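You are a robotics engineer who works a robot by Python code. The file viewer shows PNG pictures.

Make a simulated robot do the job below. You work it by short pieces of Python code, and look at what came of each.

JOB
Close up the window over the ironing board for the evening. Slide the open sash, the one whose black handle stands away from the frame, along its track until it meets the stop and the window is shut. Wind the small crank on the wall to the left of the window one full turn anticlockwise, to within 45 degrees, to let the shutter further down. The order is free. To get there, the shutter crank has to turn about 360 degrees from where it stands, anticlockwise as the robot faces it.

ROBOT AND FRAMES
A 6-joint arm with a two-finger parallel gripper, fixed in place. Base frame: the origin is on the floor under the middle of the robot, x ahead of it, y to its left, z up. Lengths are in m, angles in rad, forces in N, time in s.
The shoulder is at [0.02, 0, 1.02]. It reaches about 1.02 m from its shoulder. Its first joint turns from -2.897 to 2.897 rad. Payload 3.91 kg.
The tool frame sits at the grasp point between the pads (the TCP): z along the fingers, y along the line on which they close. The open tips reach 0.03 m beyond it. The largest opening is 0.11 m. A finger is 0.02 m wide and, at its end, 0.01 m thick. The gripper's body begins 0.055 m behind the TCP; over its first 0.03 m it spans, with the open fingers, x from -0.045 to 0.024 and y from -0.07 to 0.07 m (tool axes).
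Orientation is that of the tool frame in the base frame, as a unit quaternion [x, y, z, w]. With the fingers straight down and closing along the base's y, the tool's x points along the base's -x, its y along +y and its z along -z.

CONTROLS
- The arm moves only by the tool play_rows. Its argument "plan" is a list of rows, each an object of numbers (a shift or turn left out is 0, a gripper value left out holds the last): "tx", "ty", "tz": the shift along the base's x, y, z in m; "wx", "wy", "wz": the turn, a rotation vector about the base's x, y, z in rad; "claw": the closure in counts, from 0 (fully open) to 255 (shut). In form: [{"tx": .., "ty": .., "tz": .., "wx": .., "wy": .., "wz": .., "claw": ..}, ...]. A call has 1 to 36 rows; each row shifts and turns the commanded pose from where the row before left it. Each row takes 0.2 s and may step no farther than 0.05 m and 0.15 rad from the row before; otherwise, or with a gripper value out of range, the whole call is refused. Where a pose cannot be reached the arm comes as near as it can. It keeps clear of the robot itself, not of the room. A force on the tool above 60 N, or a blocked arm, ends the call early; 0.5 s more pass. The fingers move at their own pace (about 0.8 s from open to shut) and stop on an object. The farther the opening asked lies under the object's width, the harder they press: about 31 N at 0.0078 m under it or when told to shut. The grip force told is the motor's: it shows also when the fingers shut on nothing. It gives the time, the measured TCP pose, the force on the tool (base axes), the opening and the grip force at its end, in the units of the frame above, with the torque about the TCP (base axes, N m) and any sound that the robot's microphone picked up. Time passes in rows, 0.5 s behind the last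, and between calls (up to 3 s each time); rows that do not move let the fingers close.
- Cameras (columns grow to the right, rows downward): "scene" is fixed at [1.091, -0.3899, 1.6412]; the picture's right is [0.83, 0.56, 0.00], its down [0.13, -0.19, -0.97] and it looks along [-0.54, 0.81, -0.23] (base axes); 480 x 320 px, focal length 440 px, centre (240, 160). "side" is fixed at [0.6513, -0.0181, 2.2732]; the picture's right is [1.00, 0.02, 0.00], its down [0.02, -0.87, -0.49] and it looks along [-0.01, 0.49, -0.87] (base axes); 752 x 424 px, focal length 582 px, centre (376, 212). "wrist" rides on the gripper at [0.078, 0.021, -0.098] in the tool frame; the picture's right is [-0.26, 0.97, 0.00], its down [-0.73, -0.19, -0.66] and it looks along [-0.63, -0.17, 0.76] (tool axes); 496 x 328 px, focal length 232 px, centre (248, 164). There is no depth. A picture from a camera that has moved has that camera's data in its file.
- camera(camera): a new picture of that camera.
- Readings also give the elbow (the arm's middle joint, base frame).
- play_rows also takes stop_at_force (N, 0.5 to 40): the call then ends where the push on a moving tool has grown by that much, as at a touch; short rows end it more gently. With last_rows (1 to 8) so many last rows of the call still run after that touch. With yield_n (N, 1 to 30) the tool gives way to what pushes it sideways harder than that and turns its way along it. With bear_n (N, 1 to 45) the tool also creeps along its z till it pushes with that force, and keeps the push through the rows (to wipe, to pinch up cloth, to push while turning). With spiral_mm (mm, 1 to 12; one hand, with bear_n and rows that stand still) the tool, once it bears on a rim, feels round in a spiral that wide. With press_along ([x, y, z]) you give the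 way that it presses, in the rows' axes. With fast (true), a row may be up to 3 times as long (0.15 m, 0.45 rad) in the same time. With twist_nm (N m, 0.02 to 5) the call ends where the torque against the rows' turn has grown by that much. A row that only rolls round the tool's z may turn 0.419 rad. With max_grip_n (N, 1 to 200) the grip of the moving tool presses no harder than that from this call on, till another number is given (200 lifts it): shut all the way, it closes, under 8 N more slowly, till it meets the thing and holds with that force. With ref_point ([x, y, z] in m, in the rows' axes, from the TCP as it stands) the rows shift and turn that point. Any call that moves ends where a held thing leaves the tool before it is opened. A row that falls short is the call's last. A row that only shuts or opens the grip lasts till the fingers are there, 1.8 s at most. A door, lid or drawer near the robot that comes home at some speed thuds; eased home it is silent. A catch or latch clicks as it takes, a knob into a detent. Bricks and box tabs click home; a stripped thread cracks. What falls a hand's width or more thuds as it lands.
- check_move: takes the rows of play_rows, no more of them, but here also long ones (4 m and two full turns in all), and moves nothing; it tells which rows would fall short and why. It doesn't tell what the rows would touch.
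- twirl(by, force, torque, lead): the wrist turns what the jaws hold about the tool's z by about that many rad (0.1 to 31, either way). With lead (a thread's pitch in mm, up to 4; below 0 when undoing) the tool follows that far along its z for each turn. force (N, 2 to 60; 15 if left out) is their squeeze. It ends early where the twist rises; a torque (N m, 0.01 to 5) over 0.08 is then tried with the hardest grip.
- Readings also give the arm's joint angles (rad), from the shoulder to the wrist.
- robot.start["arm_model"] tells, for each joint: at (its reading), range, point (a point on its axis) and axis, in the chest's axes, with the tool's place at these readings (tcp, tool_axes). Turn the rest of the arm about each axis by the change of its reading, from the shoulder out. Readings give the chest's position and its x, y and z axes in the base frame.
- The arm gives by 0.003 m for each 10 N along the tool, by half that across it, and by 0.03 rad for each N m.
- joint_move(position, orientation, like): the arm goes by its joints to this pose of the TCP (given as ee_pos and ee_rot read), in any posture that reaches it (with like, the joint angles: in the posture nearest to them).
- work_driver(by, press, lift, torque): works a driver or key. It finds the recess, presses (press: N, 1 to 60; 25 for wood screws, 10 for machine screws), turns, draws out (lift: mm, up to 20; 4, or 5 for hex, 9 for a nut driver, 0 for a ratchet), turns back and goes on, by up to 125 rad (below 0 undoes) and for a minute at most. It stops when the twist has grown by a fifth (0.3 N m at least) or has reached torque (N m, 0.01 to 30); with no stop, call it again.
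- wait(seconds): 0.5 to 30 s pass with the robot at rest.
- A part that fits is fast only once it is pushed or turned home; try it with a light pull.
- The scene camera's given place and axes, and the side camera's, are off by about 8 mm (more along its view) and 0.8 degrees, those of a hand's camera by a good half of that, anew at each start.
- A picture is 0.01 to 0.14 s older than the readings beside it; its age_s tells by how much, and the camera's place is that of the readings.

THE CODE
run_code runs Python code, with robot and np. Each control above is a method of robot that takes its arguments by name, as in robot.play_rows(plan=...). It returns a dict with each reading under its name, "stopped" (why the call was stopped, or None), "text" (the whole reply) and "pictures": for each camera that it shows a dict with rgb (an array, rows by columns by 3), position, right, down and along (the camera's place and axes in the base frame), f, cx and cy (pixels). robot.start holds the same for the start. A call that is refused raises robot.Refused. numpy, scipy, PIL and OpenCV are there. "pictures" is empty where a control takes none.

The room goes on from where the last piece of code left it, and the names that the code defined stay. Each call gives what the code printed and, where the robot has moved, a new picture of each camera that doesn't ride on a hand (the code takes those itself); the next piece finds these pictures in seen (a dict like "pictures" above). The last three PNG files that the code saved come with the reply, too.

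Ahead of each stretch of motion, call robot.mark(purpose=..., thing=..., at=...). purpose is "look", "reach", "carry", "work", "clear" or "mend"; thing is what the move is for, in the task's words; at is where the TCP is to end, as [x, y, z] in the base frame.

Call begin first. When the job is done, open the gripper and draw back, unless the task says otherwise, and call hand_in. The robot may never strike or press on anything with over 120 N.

Request:
begin()

```text
The code runs in /workdir/runs/start0.
time: 0.0
ee_pos: [0.3185, 0.0732, 1.2763]
ee_rot: [0.0, 1.0, 0.0, -0.001]
wrist_force: [0.6, 0.6, -0.9]
wrist_torque: [0.04, -0.02, -0.01]
gripper_width: 0.11
finger_force: 0.0
joint angles: [-0.241, -0.147, 0.0, 1.517, 0.0, 1.77, 0.241]
elbow: [-0.0659, -0.0223, 1.4323]
chest position: [0.0011, -0.001, 1.0192]
chest axes: [[1.0, 0.0, 0.0], [0.0, 1.0, 0.0], [0.0, 0.0, 1.0]]
at 0 s; pictures: scene, side
```

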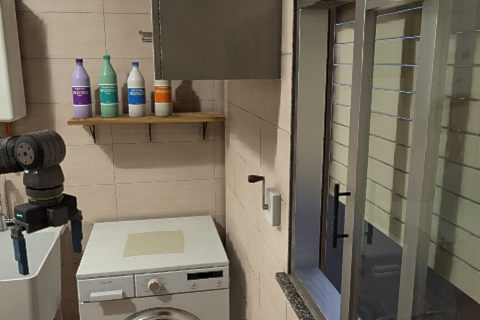

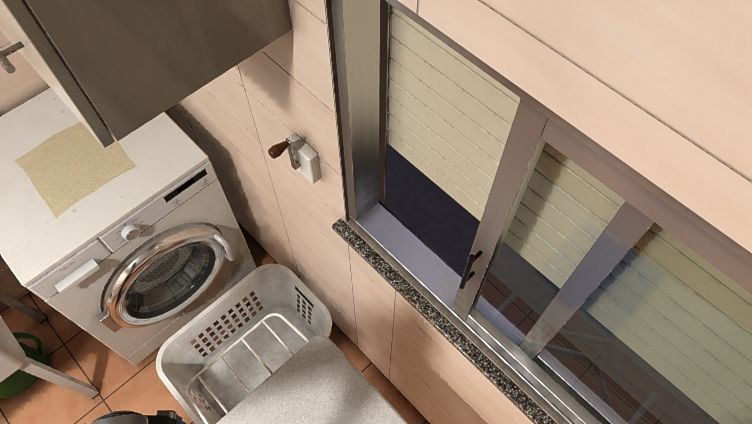

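```python
from PIL import Image
import json
print(robot.start.keys())
print(robot.start['arm_model'])
for k,p in robot.start['pictures'].items():
    print(k,{a:b for a,b in p.items() if a!='rgb'})
def save(p,name,box=None,s=3):
    im=Image.fromarray(p['rgb'])
    if box: im=im.crop(box)
    im=im.resize((int(im.width*s),int(im.height*s)),Image.LANCZOS); im.save(name)
P0=robot.start['pictures']
w=robot.camera(camera='wrist')
print(w['text'])
W0=w['pictures']['wrist']
print({a:b for a,b in W0.items() if a!='rgb'})
save(P0['scene'],'a.png',s=3); save(P0['side'],'b.png',s=2); save(W0,'c.png',s=2)
```

```text
dict_keys(['stopped', 'text', 'time', 'ee_pos', 'ee_rot', 'wrist_force', 'wrist_torque', 'gripper_width', 'finger_force', 'joint angles', 'elbow', 'chest position', 'chest axes', 'pictures', 'arm_model'])
{'at': [-0.24138, -0.14608, 0.0, 1.51739, 0.0, 1.77029, 0.24138], 'range': [[-2.86234, 2.86234], [-1.46608, 2.05949], [0.0, 0.0], [0.03491, 2.6529], [-2.86234, 2.86234], [-2.00713, 2.00713], [-3.00197, 3.00197]], 'point': [[0.02, 0.0, -0.17], [0.02, 0.0, 0.0], [0.0022, -0.0044, 0.1247], [-0.0682, -0.0217, 0.4112], [0.0594, 0.0097, 0.4071], [0.3183, 0.0734, 0.461], [0.3183, 0.0734, 0.391]], 'axis': [[0.0, 0.0, -1.0], [-0.239, 0.971, 0.0], [0.0, 0.0, 0.0], [-0.239, 0.971, 0.0], [0.9518, 0.2343, 0.1982], [-0.239, 0.971, 0.0], [0.0001, 0.0, -1.0]], 'slides': [False, False, False, False, False, False, False], 'tcp': [0.3183, 0.0734, 0.256], 'tool_axes': [[-1.0, 0.0, -0.0001], [0.0, 1.0, 0.0], [0.0001, 0.0, -1.0]]}
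scene {'position': array([ 1.091 , -0.3899,  1.6412]), 'right': array([0.8303, 0.5573, 0.    ]), 'down': array([ 0.1264, -0.1883, -0.9739]), 'along': array([-0.5428,  0.8087, -0.2268]), 'f': 439.6, 'cx': 240.0, 'cy': 160.0, 'age_s': 0.037}
wrist {'position': array([0.241 , 0.0947, 1.3734]), 'right': array([2.586e-01, 9.660e-01, 8.000e-04]), 'down': array([ 0.7297, -0.1958,  0.6551]), 'along': array([ 0.6331, -0.1688, -0.7555]), 'f': 231.7, 'cx': 248.0, 'cy': 164.0, 'age_s': 0.054}
side {'position': array([ 0.6513, -0.0181,  2.2732]), 'right': array([0.9997, 0.024 , 0.    ]), 'down': array([ 0.0209, -0.8692, -0.494 ]), 'along': array([-0.0119,  0.4938, -0.8695]), 'f': 582.5, 'cx': 376.0, 'cy': 212.0, 'age_s': 0.047}
taken
{'position': array([0.241 , 0.0947, 1.3734]), 'right': array([2.586e-01, 9.660e-01, 8.000e-04]), 'down': array([ 0.7297, -0.1958,  0.6551]), 'along': array([ 0.6331, -0.1688, -0.7555]), 'f': 231.7, 'cx': 248.0, 'cy': 164.0, 'age_s': 0.054}
at 0 s; pictures: a.png, b.png, c.png
```

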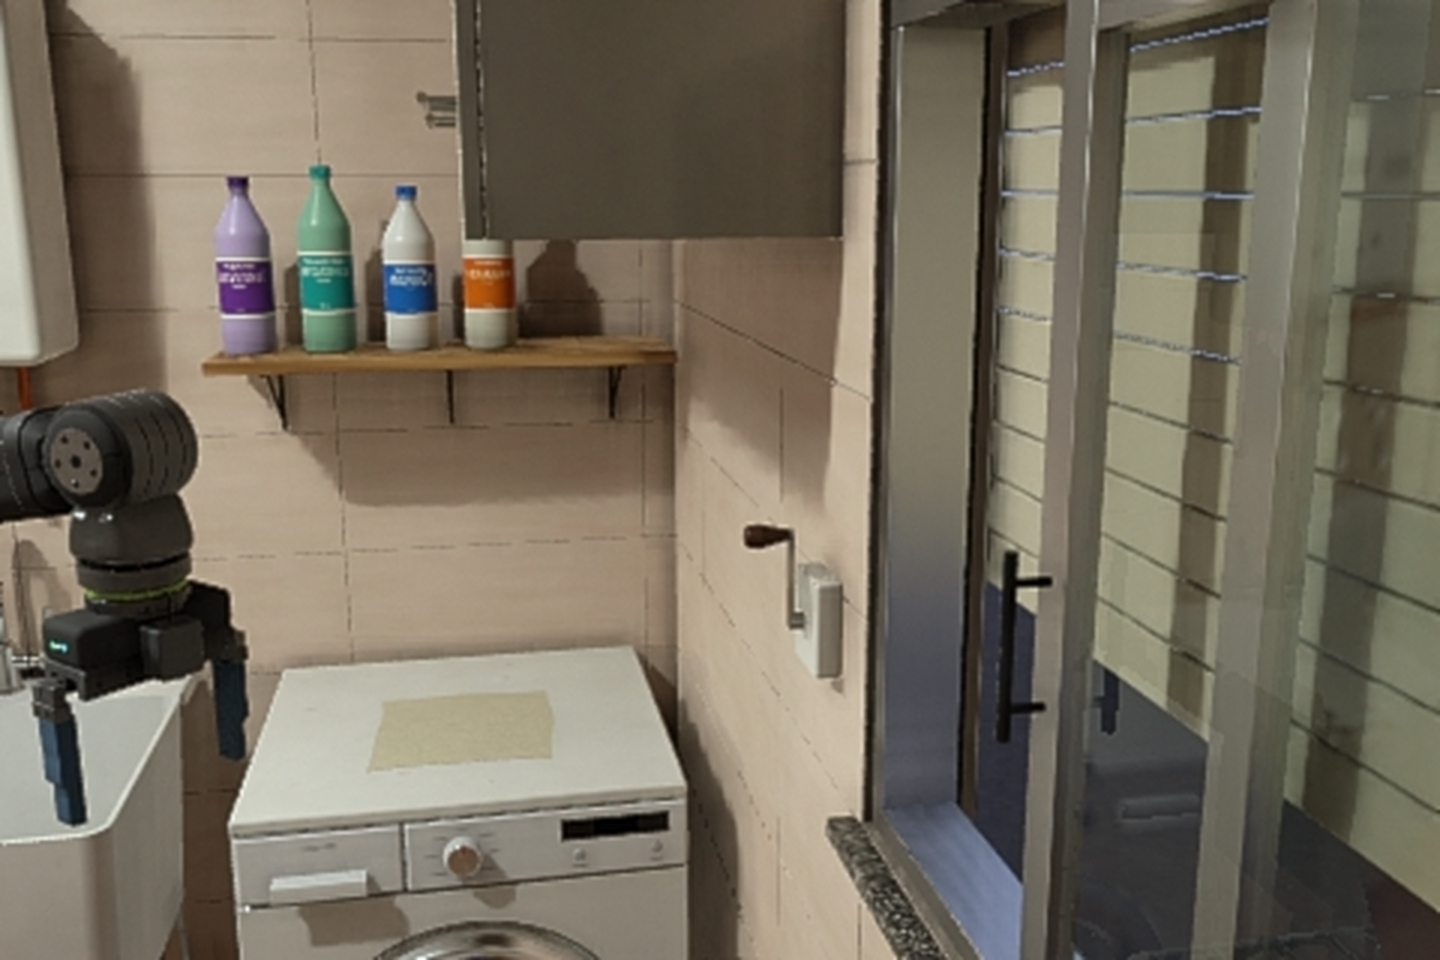

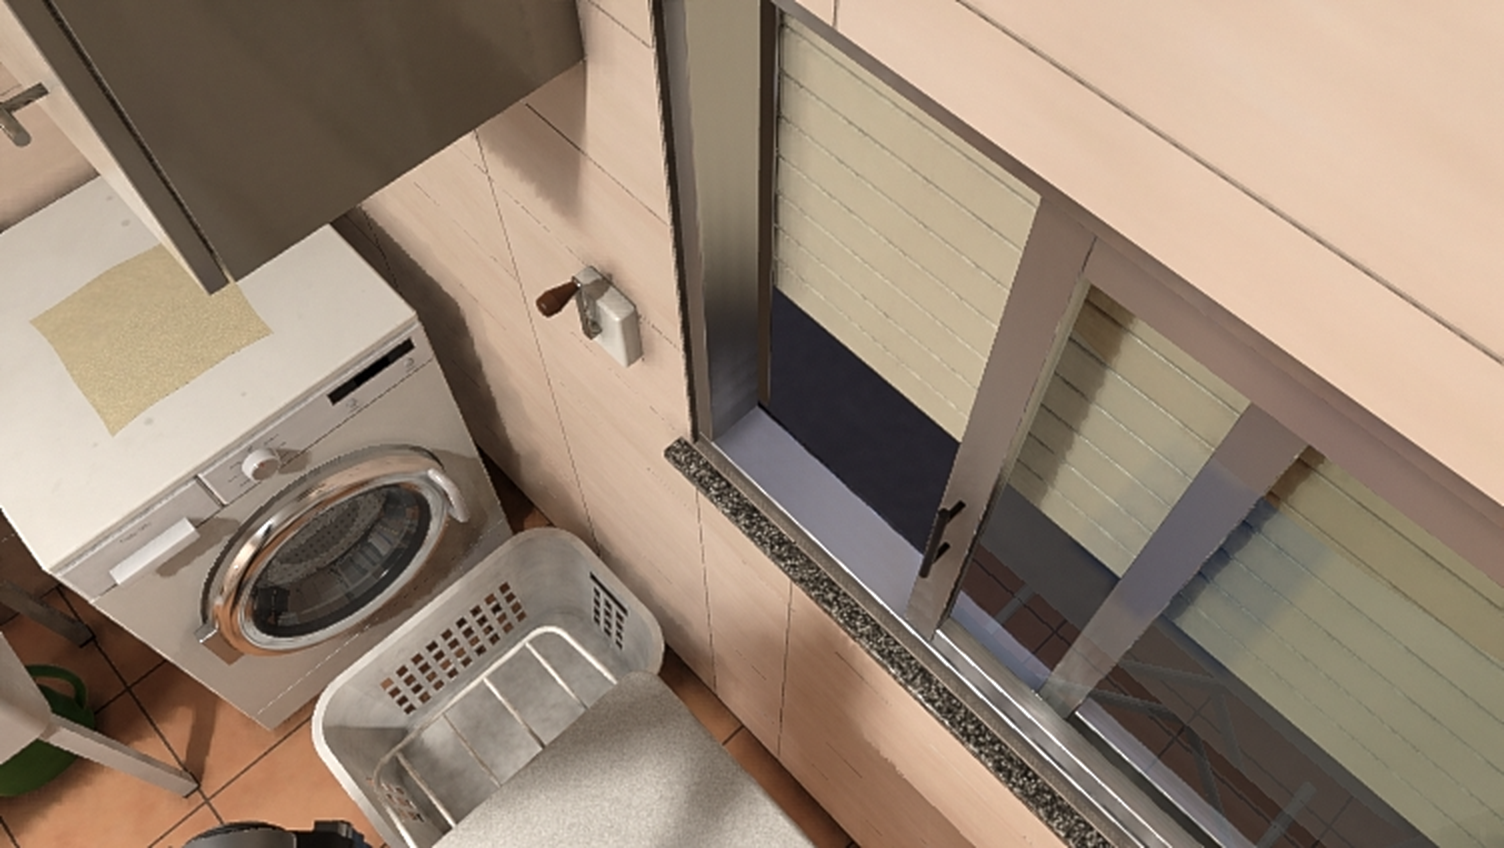

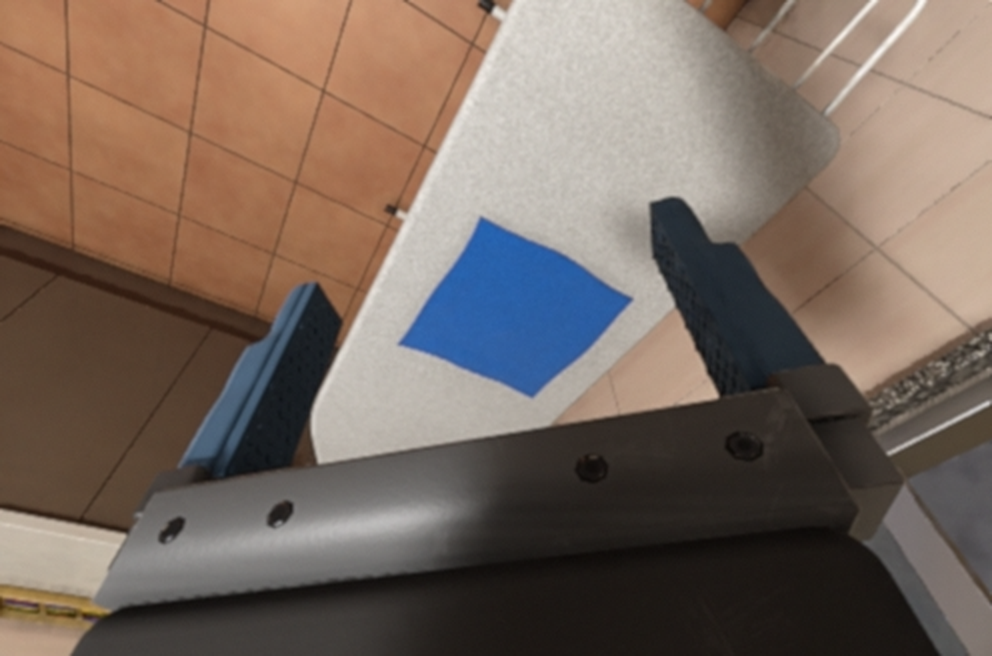

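```python
from PIL import ImageDraw
def crop(p,box,s=10,step=10,pts=None):
    im=Image.fromarray(p['rgb']).crop(box)
    im=im.resize((im.width*s,im.height*s),Image.BICUBIC)
    d=ImageDraw.Draw(im)
    for x in range((box[0]//step+1)*step,box[2],step):
        X=(x-box[0])*s; d.line([(X,0),(X,8)],fill=(255,255,0)); d.text((X+2,8),str(x),fill=(255,255,0))
        for y in range((box[1]//step+1)*step,box[3],step):
            Y=(y-box[1])*s; d.ellipse([X-1,Y-1,X+1,Y+1],fill=(0,255,255))
    for y in range((box[1]//step+1)*step,box[3],step):
        Y=(y-box[1])*s; d.line([(0,Y),(8,Y)],fill=(255,255,0)); d.text((10,Y-4),str(y),fill=(255,255,0))
    if pts is not None:
        for (u,v) in pts:
            X=(u-box[0])*s;Y=(v-box[1])*s
            d.line([(X-5,Y),(X+5,Y)],fill=(255,0,0));d.line([(X,Y-5),(X,Y+5)],fill=(255,0,0))
    return im
def side_by(ims,name):
    W=sum(i.width for i in ims);H=max(i.height for i in ims)
    o=Image.new('RGB',(W,H));x=0
    for i in ims:o.paste(i,(x,0));x+=i.width
    o.save(name)
side_by([crop(P0['scene'],(235,160,295,235),12),crop(P0['side'],(260,120,330,195),12)],'a.png')
side_by([crop(P0['scene'],(315,170,375,260),10),crop(P0['side'],(440,235,510,325),10)],'b.png')
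side_by([crop(P0['scene'],(265,250,355,320),8),crop(P0['side'],(320,185,410,255),8)],'c.png')
```

```text
at 0 s; pictures: a.png, b.png, c.png
```

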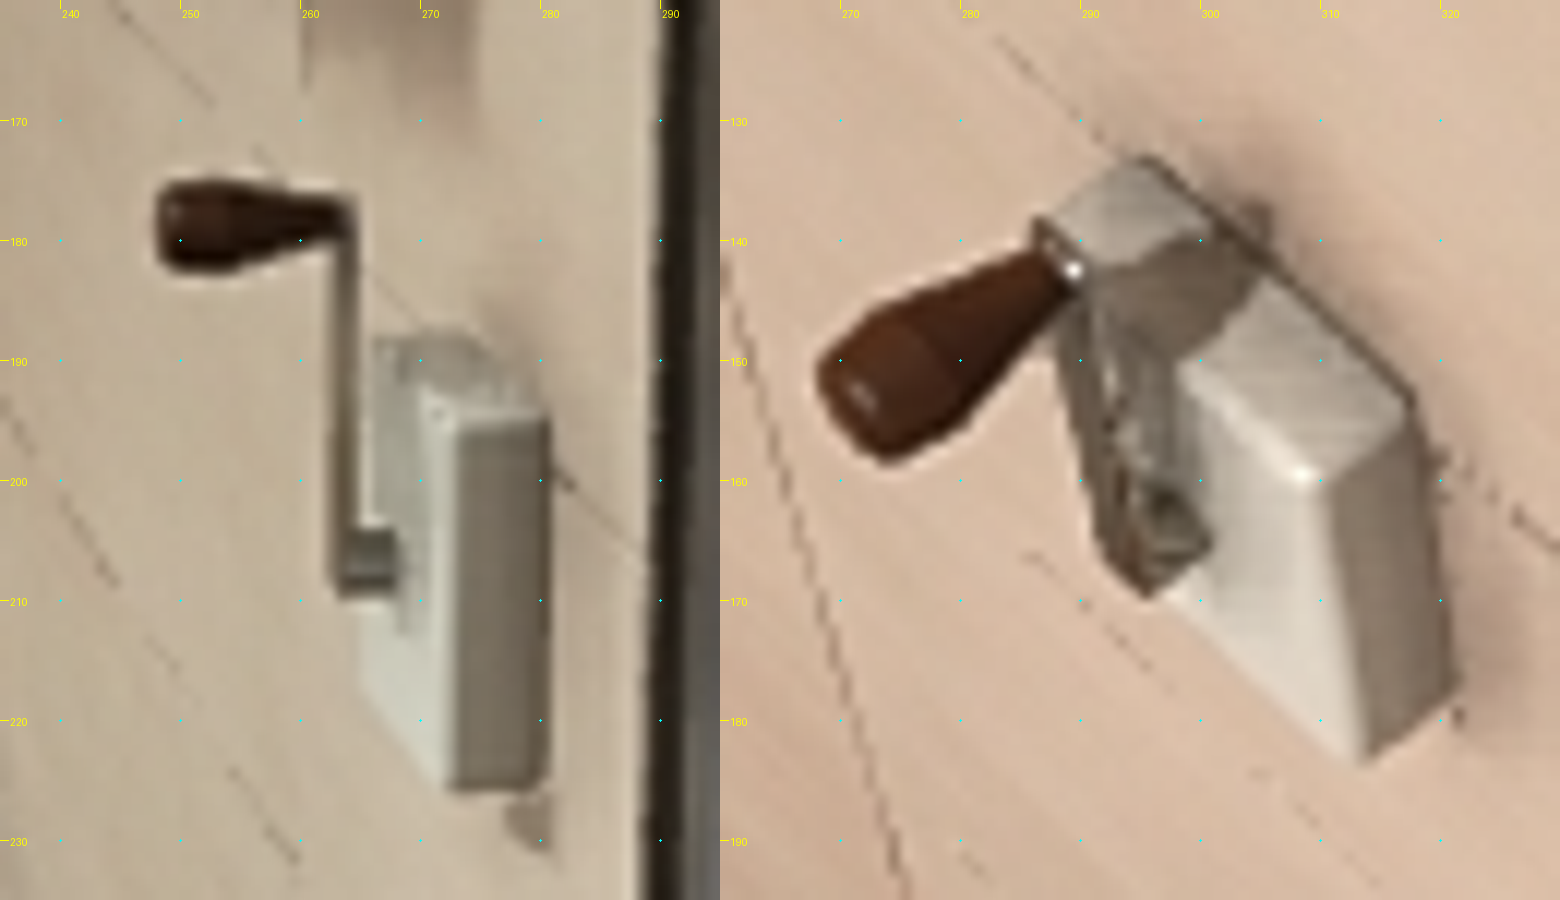

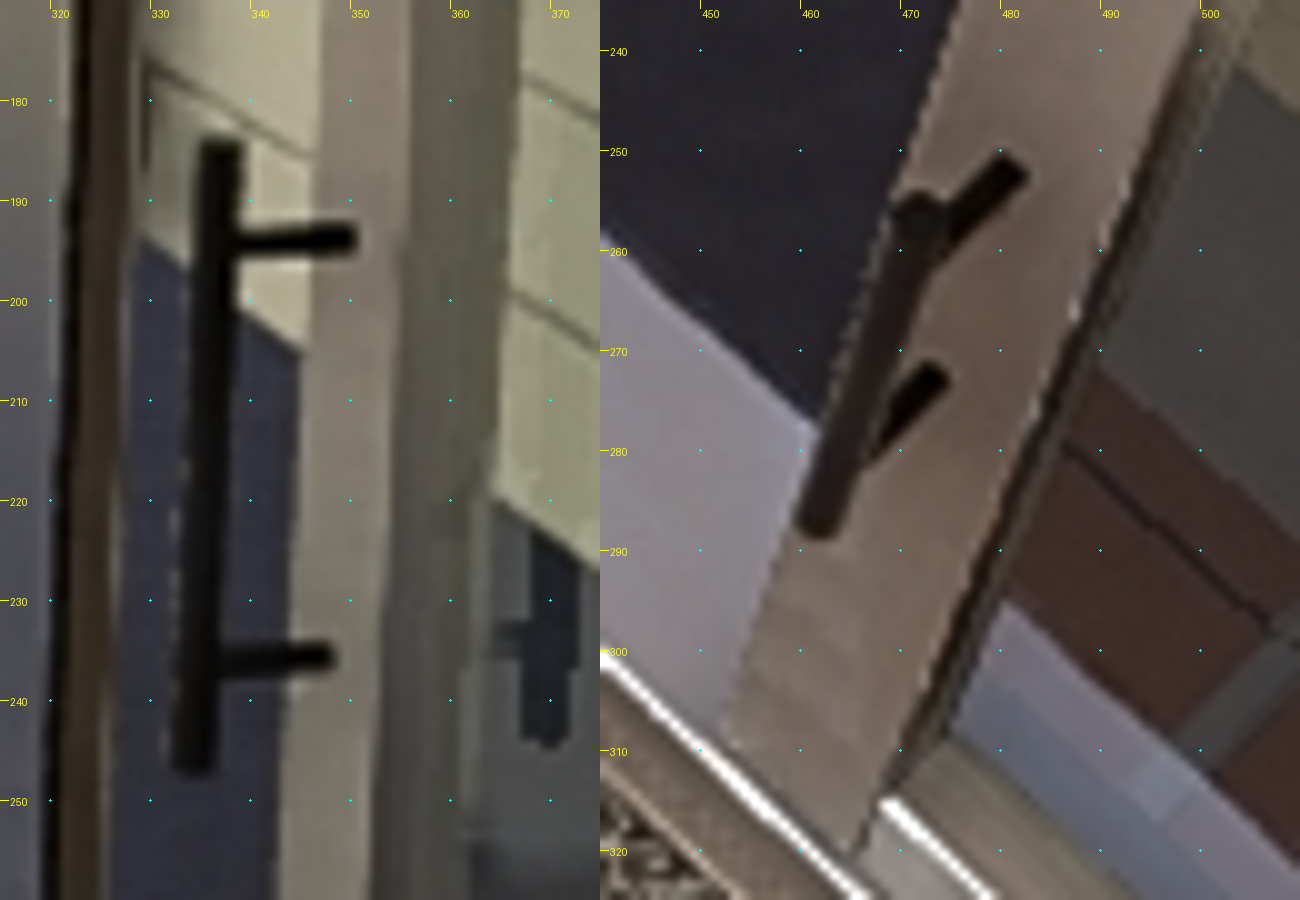

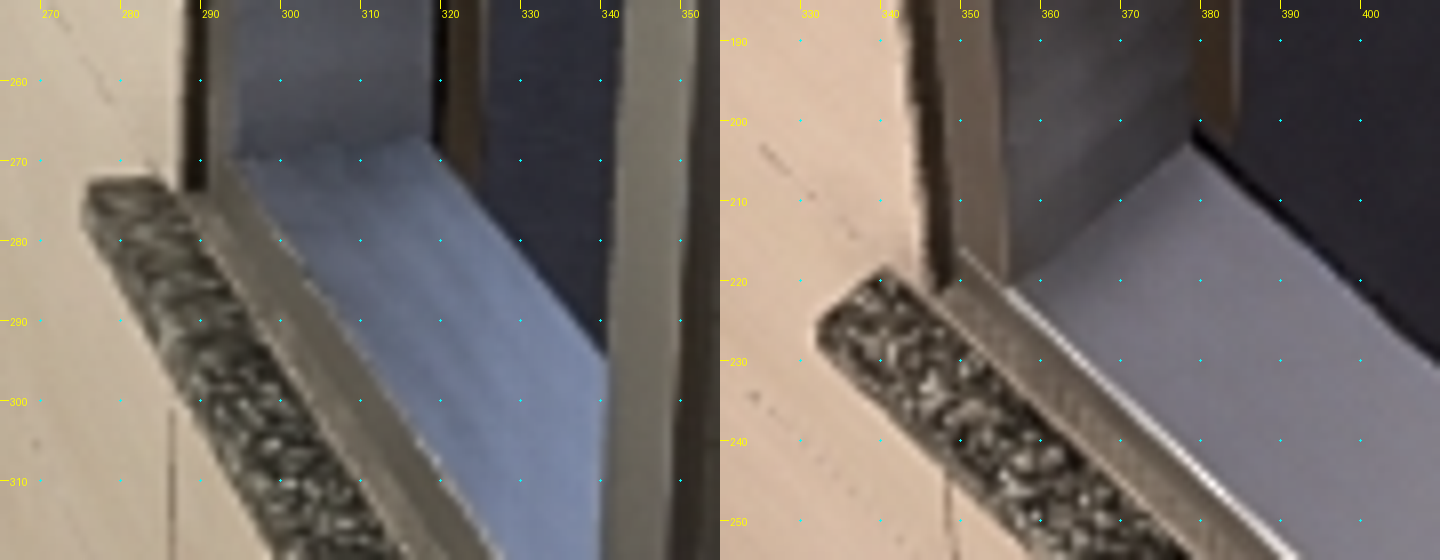

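```python
np.set_printoptions(precision=4,suppress=True)
def ray(p,u,v):
    d=p['along']+p['right']*(u-p['cx'])/p['f']+p['down']*(v-p['cy'])/p['f']
    return np.array(p['position']),d/np.linalg.norm(d)
def proj(p,X):
    d=np.array(X)-p['position']; z=d@p['along']
    return np.array([p['cx']+p['f']*(d@p['right'])/z,p['cy']+p['f']*(d@p['down'])/z])
def tri(obs):
    A=np.zeros((3,3));b=np.zeros(3)
    for p,(u,v) in obs:
        o,d=ray(p,u,v);M=np.eye(3)-np.outer(d,d);A+=M;b+=M@o
    X=np.linalg.solve(A,b)
    return X,[ (proj(p,X)-np.array(uv)).round(1) for p,uv in obs]
def onz(p,u,v,z):
    o,d=ray(p,u,v);return o+d*(z-o[2])/d[2]
S,D=P0['scene'],P0['side']
pairs={'knob_end':((248.3,179),(271.5,153.5)),'knob_root':((262.5,178),(287,143)),'hub_arm':((263.5,207),(294,165.5)),
'box_tr_front':((272.5,195),(309.5,160)),'box_tr_wall':((280.7,194.3),(318,153)),'box_br_front':((272.5,226),(313.5,184)),'box_tl_wall':((274,187.5),(295.5,132.5)),
'h_top':((337,184.5),(471.8,256.3)),'h_bot':((334.2,247),(461.7,287)),'post_top':((350,193.8),(481.3,251.6)),'post_bot':((348,235.6),(473.5,272.2)),
'sill_fl':((276,273),(332,225)),'sill_wl':((285,272),(340.5,218)),'rev':((319,268),(379,202)),'frame_bl':((288.5,274),(347,222)),'cab_corner':((280.5,79),(292,30)),'cab_front':((156,79.5),(105,147))}
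T={}
for k,(a,b) in pairs.items():
    X,e=tri([(S,a),(D,b)]);T[k]=X;print(k,X,e)
# wall direction from track highlight line in side picture
for z in [1.0]:
    a=onz(D,356,221,z);b=onz(D,465,323.5,z);d=b-a;print(a,b,np.degrees(np.arctan2(d[1],d[0])))
    a=onz(S,294,272,z);b=onz(S,327.5,319,z);d=b-a;print(a,b,np.degrees(np.arctan2(d[1],d[0])))
print(proj(S,[0.3185,0.0732+0.06,1.2763-0.03]),proj(S,[0.3185,0.0732-0.06,1.2763-0.03]))
side_by([crop(S,(0,180,100,290),8)],'a.png')
side_by([crop(D,(440,280,640,424),6)],'b.png')
```

```text
knob_end [0.4164 0.6681 1.2925] [array([ 1.7, -0.4]), array([-2. ,  1.5])]
knob_root [0.4469 0.6958 1.2936] [array([ 1.1, -0.3]), array([-1.4,  1. ])]
hub_arm [0.449  0.7015 1.2018] [array([ 1.3, -0.3]), array([-1.6,  1.1])]
box_tr_front [0.49   0.6825 1.2521] [array([ 1.3, -0.3]), array([-1.6,  1.1])]
box_tr_wall [0.5069 0.701  1.2523] [array([ 1.3, -0.3]), array([-1.5,  1.1])]
box_br_front [0.49   0.6843 1.1551] [array([ 1.1, -0.3]), array([-1.2,  0.9])]
box_tl_wall [0.4534 0.7557 1.2505] [array([ 1.2, -0.3]), array([-1.5,  1.1])]
h_top [0.7954 0.3931 1.4042] [array([ 2. , -0.6]), array([-2.1,  1.3])]
h_bot [0.7959 0.3924 1.2746] [array([ 1.6, -0.5]), array([-1.6,  1. ])]
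post_top [0.8154 0.4119 1.384 ] [array([ 1.9, -0.6]), array([-2. ,  1.2])]
post_bot [0.8156 0.4129 1.2963] [array([ 1.6, -0.5]), array([-1.6,  1. ])]
sill_fl [0.5258 0.6471 1.0292] [array([ 1.2, -0.3]), array([-1.2,  0.9])]
sill_wl [0.5452 0.6666 1.0297] [array([ 1.2, -0.3]), array([-1.3,  0.9])]
rev [0.6378 0.6988 1.0553] [array([ 1.4, -0.4]), array([-1.5,  1. ])]
frame_bl [0.5623 0.6543 1.0335] [array([ 1. , -0.3]), array([-1.1,  0.8])]
cab_corner [0.4917 0.7129 1.5841] [array([ 1.3, -0.4]), array([-2. ,  1.4])]
cab_front [0.2454 0.4712 1.5847] [array([ 0.4, -0. ]), array([-0.6,  0.4])]
[0.5847 0.678  1.    ] [0.8426 0.4192 1.    ] -45.100764754552245
[0.5393 0.7296 1.    ] [0.7236 0.553  1.    ] -43.78416670700386
[ 74.9529 248.8955] [ 20.5541 271.1266]
at 0 s; pictures: a.png, b.png
```

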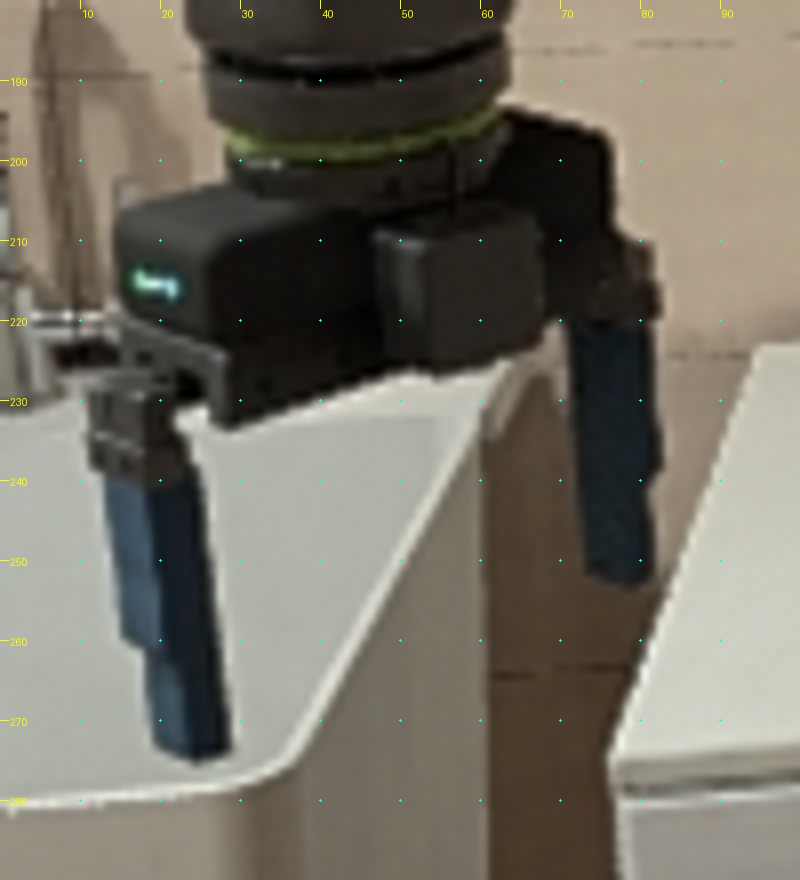

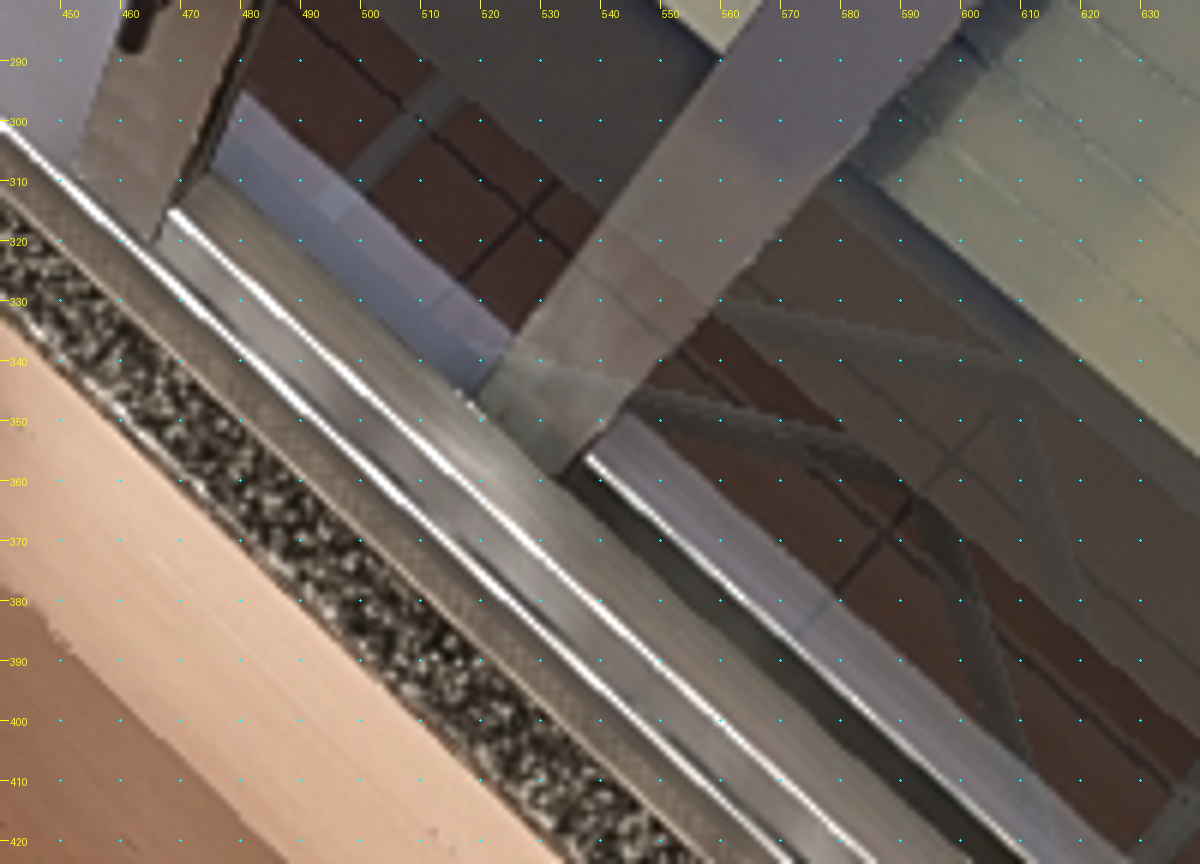

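```python
from scipy.spatial.transform import Rotation as Rot, Slerp
from scipy.optimize import least_squares
AM=robot.start['arm_model'];CH=np.array([0,0,1.02])
def fk(q):
    R=np.eye(3);t=np.zeros(3)
    for i in range(7):
        a=np.array(AM['axis'][i]); 
        if np.linalg.norm(a)<0.5: continue
        a=a/np.linalg.norm(a);p=np.array(AM['point'][i])
        Ri=Rot.from_rotvec(a*(q[i]-AM['at'][i])).as_matrix()
        t=R@(p-Ri@p)+t;R=R@Ri
    return R@np.array(AM['tcp'])+t+CH, R@np.array(AM['tool_axes']).T
IDX=[0,1,3,4,5,6]
def ik(p,R,q0):
    def f(x):
        q=np.zeros(7);q[IDX]=x;P,RR=fk(q)
        return np.r_[P-p,0.3*Rot.from_matrix(RR@R.T).as_rotvec()]
    r=least_squares(f,np.array(q0)[IDX]);q=np.zeros(7);q[IDX]=r.x
    return q,np.linalg.norm(r.fun)
yaw=np.radians(45);N=np.array([np.cos(yaw),np.sin(yaw),0]);L=np.array([-np.sin(yaw),np.cos(yaw),0]);Z=np.array([0,0,1.])
def Wp(n,l,z): return N*n+L*l+Z*z
def toW(X): X=np.array(X);return np.array([X@N,X@L,X[2]])
def ori(pitch,dyaw=0,roll=0):
    p=np.radians(pitch);z=N*np.cos(p)-Z*np.sin(p);y=L;x=np.cross(y,z)
    return Rot.from_rotvec(Z*np.radians(dyaw)).as_matrix()@np.c_[x,y,z]@Rot.from_rotvec([0,0,np.radians(roll)]).as_matrix()
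for k in T: print(k,toW(T[k]))
q=np.array(AM['at']);p0,R0=fk(q)
def sim(q,p1,R1,n=6,pr=True):
    p0,R0=fk(q);sl=Slerp([0,1],Rot.from_matrix([R0,R1]))
    for j,s in enumerate(np.linspace(0,1,n*4+1)[1:]):
        q,e=ik(p0+(p1-p0)*s,sl(s).as_matrix(),q)
        if pr and j%4==3:print('  ',round(s,2),q.round(2),round(e,4))
    return q
for pitch in [18]:
    print('pitch',pitch)
    q=np.array(AM['at'])
    q=sim(q,Wp(0.74,-0.285,1.37),ori(pitch))
    q=sim(q,Wp(0.823,-0.285,1.343),ori(pitch),2)
    print('slide');q=sim(q,Wp(0.823,0.02,1.343),ori(pitch),4)
    print('back');q=sim(q,Wp(0.71,0.04,1.35),ori(pitch),2)
    for cp in [0,15,30]:
        print('crank',cp);qq=sim(q,Wp(0.70,0.177,1.293),ori(cp),3)
        qq=sim(qq,Wp(0.772,0.177,1.293),ori(cp),1)
        for a in range(30,361,30):
            qq=sim(qq,Wp(0.772,0.177+0.09*np.sin(np.radians(a)),1.203+0.09*np.cos(np.radians(a))),ori(cp),1)
```

```text
knob_end [0.7668 0.178  1.2925]
knob_root [0.808  0.176  1.2936]
hub_arm [0.8135 0.1785 1.2018]
box_tr_front [0.8291 0.1361 1.2521]
box_tr_wall [0.8541 0.1373 1.2523]
box_br_front [0.8303 0.1374 1.1551]
box_tl_wall [0.855  0.2138 1.2505]
h_top [ 0.8403 -0.2845  1.4042]
h_bot [ 0.8403 -0.2853  1.2746]
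post_top [ 0.8679 -0.2853  1.384 ]
post_bot [ 0.8686 -0.2847  1.2963]
sill_fl [0.8293 0.0858 1.0292]
sill_wl [0.8569 0.0859 1.0297]
rev [0.9451 0.0431 1.0553]
frame_bl [0.8603 0.065  1.0335]
cab_corner [0.8518 0.1564 1.5841]
cab_front [0.5067 0.1597 1.5847]
pitch 18
   0.17 [-0.29 -0.06  0.    1.42  0.03  1.57  0.18] 0.0
   0.33 [-0.31  0.02  0.    1.34  0.08  1.36  0.08] 0.0
   0.5 [-0.32  0.12  0.    1.26  0.16  1.14 -0.05] 0.0
   0.67 [-0.32  0.24  0.    1.16  0.29  0.94 -0.23] 0.0
   0.83 [-0.32  0.38  0.    1.03  0.49  0.77 -0.48] 0.0
   1.0 [-0.31  0.56  0.    0.83  0.76  0.68 -0.79] 0.0
   0.5 [-0.34  0.66  0.    0.7   0.71  0.68 -0.73] 0.0
   1.0 [-0.37  0.79  0.    0.54  0.64  0.69 -0.66] 0.0
slide
   0.25 [-0.48  0.69  0.    0.69  0.55  0.58 -0.57] 0.0
   0.5 [-0.59  0.64  0.    0.78  0.38  0.5  -0.4 ] 0.0
   0.75 [-0.72  0.61  0.    0.83  0.15  0.45 -0.15] 0.0
   1.0 [-0.84  0.61  0.    0.83 -0.12  0.45  0.13] 0.0
back
   0.5 [-0.86  0.46  0.    1.04 -0.2   0.4   0.21] 0.0
   1.0 [-0.89  0.32  0.    1.21 -0.29  0.37  0.3 ] 0.0
crank 0
   0.33 [-0.99  0.32  0.    1.31 -0.92  0.25  0.94] 0.0
   0.67 [-1.08  0.35  0.    1.38 -1.72  0.29  1.76] 0.0
   1.0 [-1.16  0.4   0.    1.41 -2.11  0.45  2.16] 0.0
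   1.0 [-1.12  0.56  0.    1.19 -2.04  0.37  2.07] 0.0
   1.0 [-1.19  0.6   0.    1.15 -1.97  0.44  2.01] 0.0
   1.0 [-1.24  0.66  0.    1.15 -2.02  0.51  2.07] 0.0
   1.0 [-1.26  0.71  0.    1.19 -2.13  0.56  2.21] 0.0
   1.0 [-1.24  0.74  0.    1.25 -2.27  0.61  2.37] 0.0
   1.0 [-1.19  0.76  0.    1.32 -2.42  0.64  2.53] 0.0
   1.0 [-1.12  0.74  0.    1.39 -2.56  0.64  2.66] 0.0
   1.0 [-1.04  0.7   0.    1.43 -2.68  0.61  2.75] 0.0
   1.0 [-0.99  0.64  0.    1.43 -2.74  0.53  2.79] 0.0
   1.0 [-0.97  0.58  0.    1.39 -2.7   0.44  2.74] 0.0
   1.0 [-0.99  0.54  0.    1.33 -2.54  0.36  2.57] 0.0
   1.0 [-1.04  0.53  0.    1.26 -2.26  0.34  2.29] 0.0
   1.0 [-1.12  0.56  0.    1.19 -2.04  0.37  2.07] 0.0
crank 15
   0.33 [-0.98  0.33  0.    1.26 -0.6   0.34  0.63] 0.0
   0.67 [-1.07  0.35  0.    1.29 -0.9   0.35  0.95] 0.0
   1.0 [-1.16  0.38  0.    1.3  -1.15  0.4   1.22] 0.0
   1.0 [-1.11  0.55  0.    1.07 -0.96  0.39  1.01] 0.0
   1.0 [-1.18  0.59  0.    1.03 -1.06  0.45  1.12] 0.0
   1.0 [-1.23  0.64  0.    1.04 -1.2   0.47  1.29] 0.0
   1.0 [-1.25  0.68  0.    1.09 -1.39  0.46  1.5 ] 0.0
   1.0 [-1.23  0.7   0.    1.17 -1.61  0.43  1.73] 0.0
   1.0 [-1.18  0.71  0.    1.26 -1.84  0.4   1.97] 0.0
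   1.0 [-1.11  0.69  0.    1.33 -2.04  0.36  2.15] 0.0
   1.0 [-1.04  0.64  0.    1.36 -2.15  0.3   2.24] 0.0
   1.0 [-0.98  0.59  0.    1.35 -2.07  0.22  2.13] 0.0
   1.0 [-0.96  0.55  0.    1.3  -1.64  0.17  1.69] 0.0
   1.0 [-0.98  0.52  0.    1.22 -1.12  0.21  1.17] 0.0
   1.0 [-1.04  0.52  0.    1.14 -0.95  0.31  0.99] 0.0
   1.0 [-1.11  0.55  0.    1.07 -0.96  0.39  1.01] 0.0
crank 30
   0.33 [-0.98  0.34  0.    1.2  -0.42  0.46  0.46] 0.0
   0.67 [-1.07  0.37  0.    1.17 -0.5   0.55  0.56] 0.0
   1.0 [-1.15  0.42  0.    1.13 -0.53  0.65  0.62] 0.0
   1.0 [-1.1   0.59  0.    0.88 -0.44  0.7   0.51] 0.0
   1.0 [-1.17  0.64  0.    0.84 -0.52  0.72  0.6 ] 0.0
   1.0 [-1.22  0.67  0.    0.86 -0.61  0.7   0.72] 0.0
   1.0 [-1.24  0.7   0.    0.93 -0.7   0.63  0.83] 0.0
   1.0 [-1.22  0.71  0.    1.03 -0.79  0.54  0.95] 0.0
   1.0 [-1.17  0.7   0.    1.13 -0.87  0.44  1.02] 0.0
   1.0 [-1.1   0.68  0.    1.21 -0.88  0.36  1.01] 0.0
   1.0 [-1.03  0.64  0.    1.24 -0.75  0.32  0.85] 0.0
   1.0 [-0.98  0.59  0.    1.22 -0.53  0.33  0.6 ] 0.0
   1.0 [-0.96  0.56  0.    1.15 -0.38  0.41  0.44] 0.0
   1.0 [-0.98  0.55  0.    1.06 -0.34  0.52  0.39] 0.0
   1.0 [-1.03  0.56  0.    0.96 -0.37  0.62  0.43] 0.0
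   1.0 [-1.1   0.59  0.    0.88 -0.44  0.7   0.51] 0.0
at 0 s; pictures: none, as the robot has not moved
```

```python
last=robot.start
def pose(r=None):
    r=r or last
    return np.array(r['ee_pos'],float),Rot.from_quat(r['ee_rot']).as_matrix()
def claw_of(w): return float(np.clip(255*(1-w/0.11),0,255))
def rows_from(p0,R0,poses,claws=None):
    rows=[]
    for i,(p,R) in enumerate(poses):
        d=p-p0;w=Rot.from_matrix(R@R0.T).as_rotvec()
        r=dict(tx=float(d[0]),ty=float(d[1]),tz=float(d[2]),wx=float(w[0]),wy=float(w[1]),wz=float(w[2]))
        if claws is not None and claws[i] is not None:r['claw']=float(claws[i])
        rows.append(r);p0,R0=p,R
    return rows
def prof(n,ramp=3):
    v=np.array([min(1,(i+1)/(ramp+1),(n-i)/(ramp+1)) for i in range(n)]);return np.cumsum(v)/v.sum()
def line(p0,R0,p1,R1,n,ramp=3):
    sl=Slerp([0,1],Rot.from_matrix([R0,R1]))
    return [(p0+(p1-p0)*s,sl(min(s,1)).as_matrix()) for s in prof(n,ramp)]
def play(rows,**k):
    global last
    last=robot.play_rows(plan=rows,**k)
    print(last['text']);print('W pos',toW(last['ee_pos']),'W force',toW(last['wrist_force']),'W torque',toW(last['wrist_torque']),'stopped',last['stopped'])
    return last
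def cam(c): return robot.camera(camera=c)['pictures'][c]
p0,R0=pose()
p1=Wp(0.755,-0.285,1.365);R1=ori(18)
n=16
rows=rows_from(p0,R0,line(p0,R0,p1,R1,n),[None]*6+[claw_of(0.055)]+[None]*9)
print(robot.check_move(plan=rows)['text'])
robot.mark(purpose='reach',thing='black handle of the open sash',at=[float(x) for x in Wp(0.823,-0.285,1.343)])
r=play(rows)
print(r['pictures'].keys())
W1=cam('wrist');S1=cam('scene');D1=cam('side');r1=r
save(W1,'a.png',s=3)
```

```text
every row is in reach
time: 3.7
ee_pos: [0.7354, 0.3318, 1.3637]
ee_rot: [-0.31, 0.747, 0.223, 0.545]
wrist_force: [0.2, 0.8, 0.1]
wrist_torque: [0.0, 0.02, -0.01]
gripper_width: 0.055
finger_force: 0.0
joint angles: [-0.326, 0.593, 0.0, 0.798, 0.747, 0.667, -0.784]
elbow: [0.2176, 0.0673, 1.386]
joints allow a turn about the tool's z of: [3.665, -2.094]
chest position: [0.0012, -0.001, 1.0192]
chest axes: [[1.0, 0.0, -0.0001], [0.0, 1.0, 0.0], [0.0001, 0.0, 1.0]]
W pos [ 0.7546 -0.2854  1.3637] W force [0.7071 0.4243 0.1   ] W torque [ 0.0141  0.0141 -0.01  ] stopped None
dict_keys([])
at 4 s; pictures: scene, side, a.png
```

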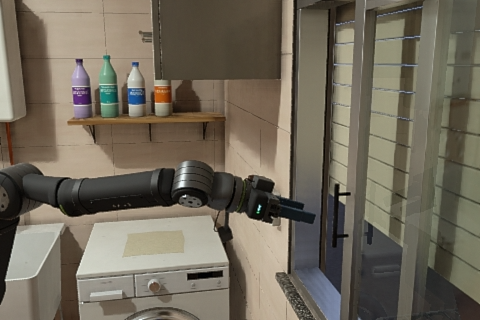

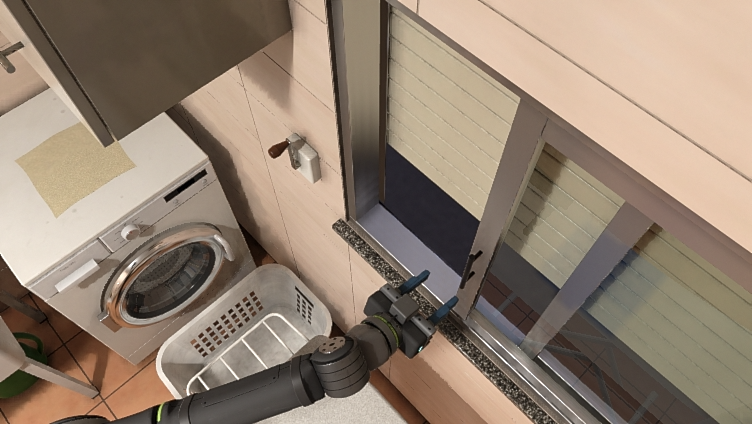

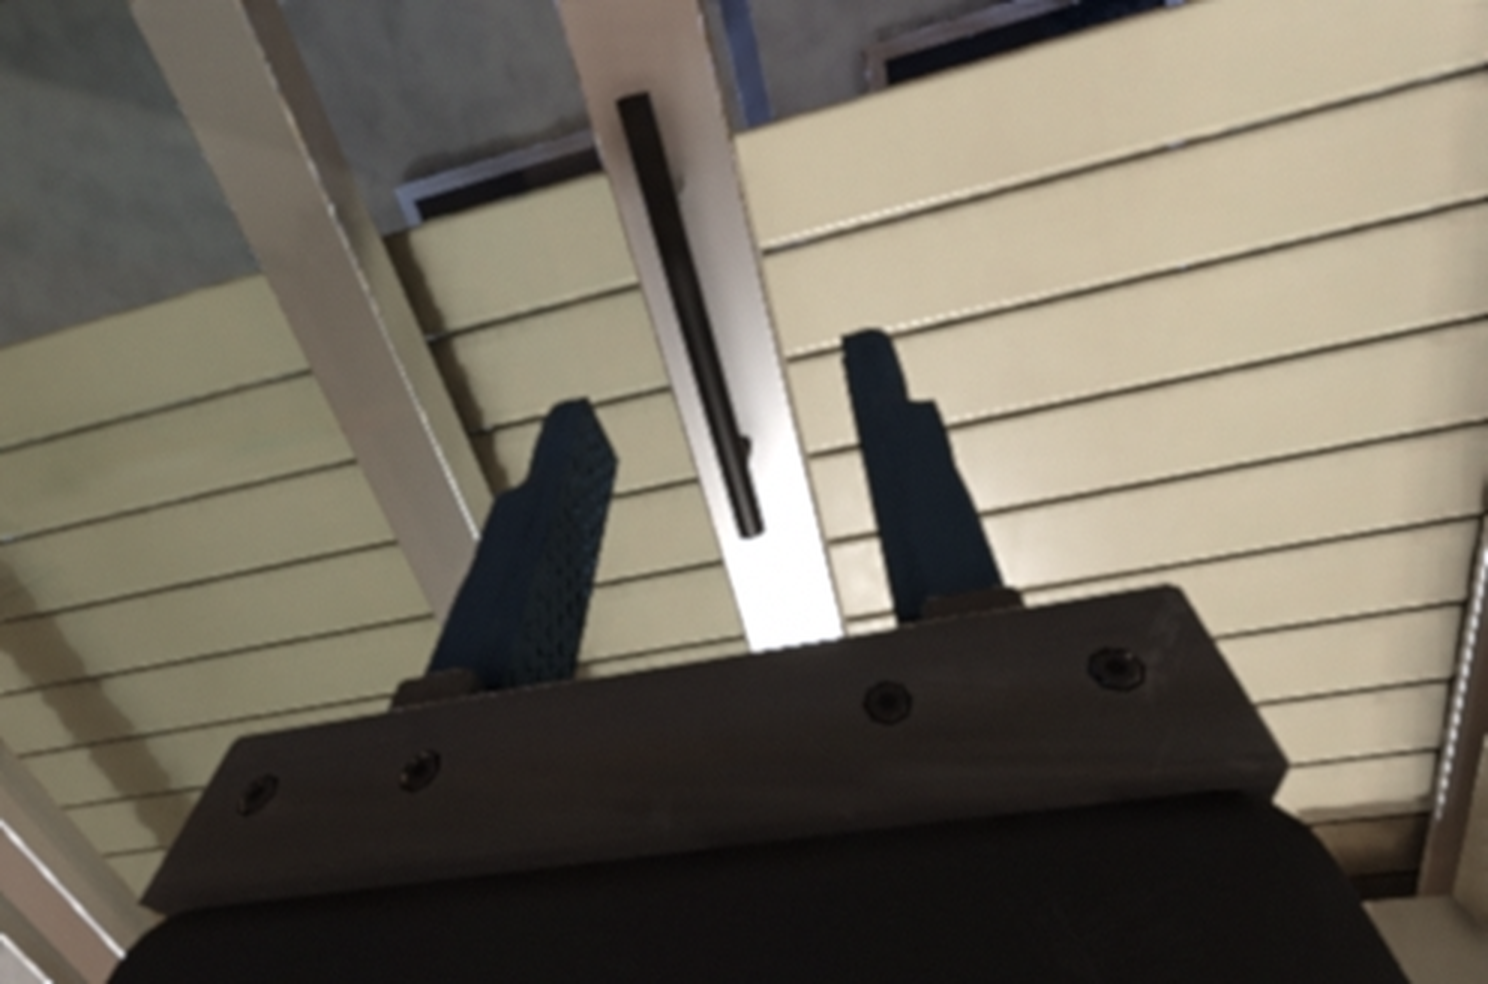

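```python
def tipcorners(r,w=None):
    p,R=pose(r);w=w or r['gripper_width']
    return [p+R@np.array([x,sy*(w/2+dy),0.03]) for sy in(-1,1) for dy in (0,0.01) for x in(-0.01,0.01)]
tc=tipcorners(r1)
hp=[T['h_top'],T['h_bot'],T['post_top'],T['post_bot']]
crop(W1,(160,10,330,210),6,pts=[proj(W1,x) for x in tc+hp]).save('a.png')
side_by([crop(S1,(270,185,330,240),12,pts=[proj(S1,x) for x in tc]),crop(D1,(400,258,470,320),12,pts=[proj(D1,x) for x in tc])],'b.png')
crop(W0,(120,80,380,180),6,pts=[proj(W0,x) for x in tipcorners(robot.start)]).save('c.png')
for P in (W1,S1,D1): print([proj(P,x).round(1) for x in tc])
```

```text
[array([210.7, 149.9]), array([199.4, 125.7]), array([197.2, 152.9]), array([184.9, 129.2]), array([290.3, 132.5]), array([285.5, 105. ]), array([305.8, 129. ]), array([302.4, 101. ])]
[array([316.9, 210.3]), array([313.4, 220.2]), array([318.8, 212.1]), array([315.3, 222.1]), array([306.9, 201.2]), array([303.7, 210.5]), array([305.3, 199.7]), array([302. , 208.9])]
[array([457.2, 299.8]), array([453.4, 306.3]), array([461.7, 303.9]), array([457.8, 310.4]), array([433.2, 277.5]), array([429.8, 284.2]), array([428.9, 273.6]), array([425.6, 280.3])]
at 4 s; pictures: a.png, b.png, c.png
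```

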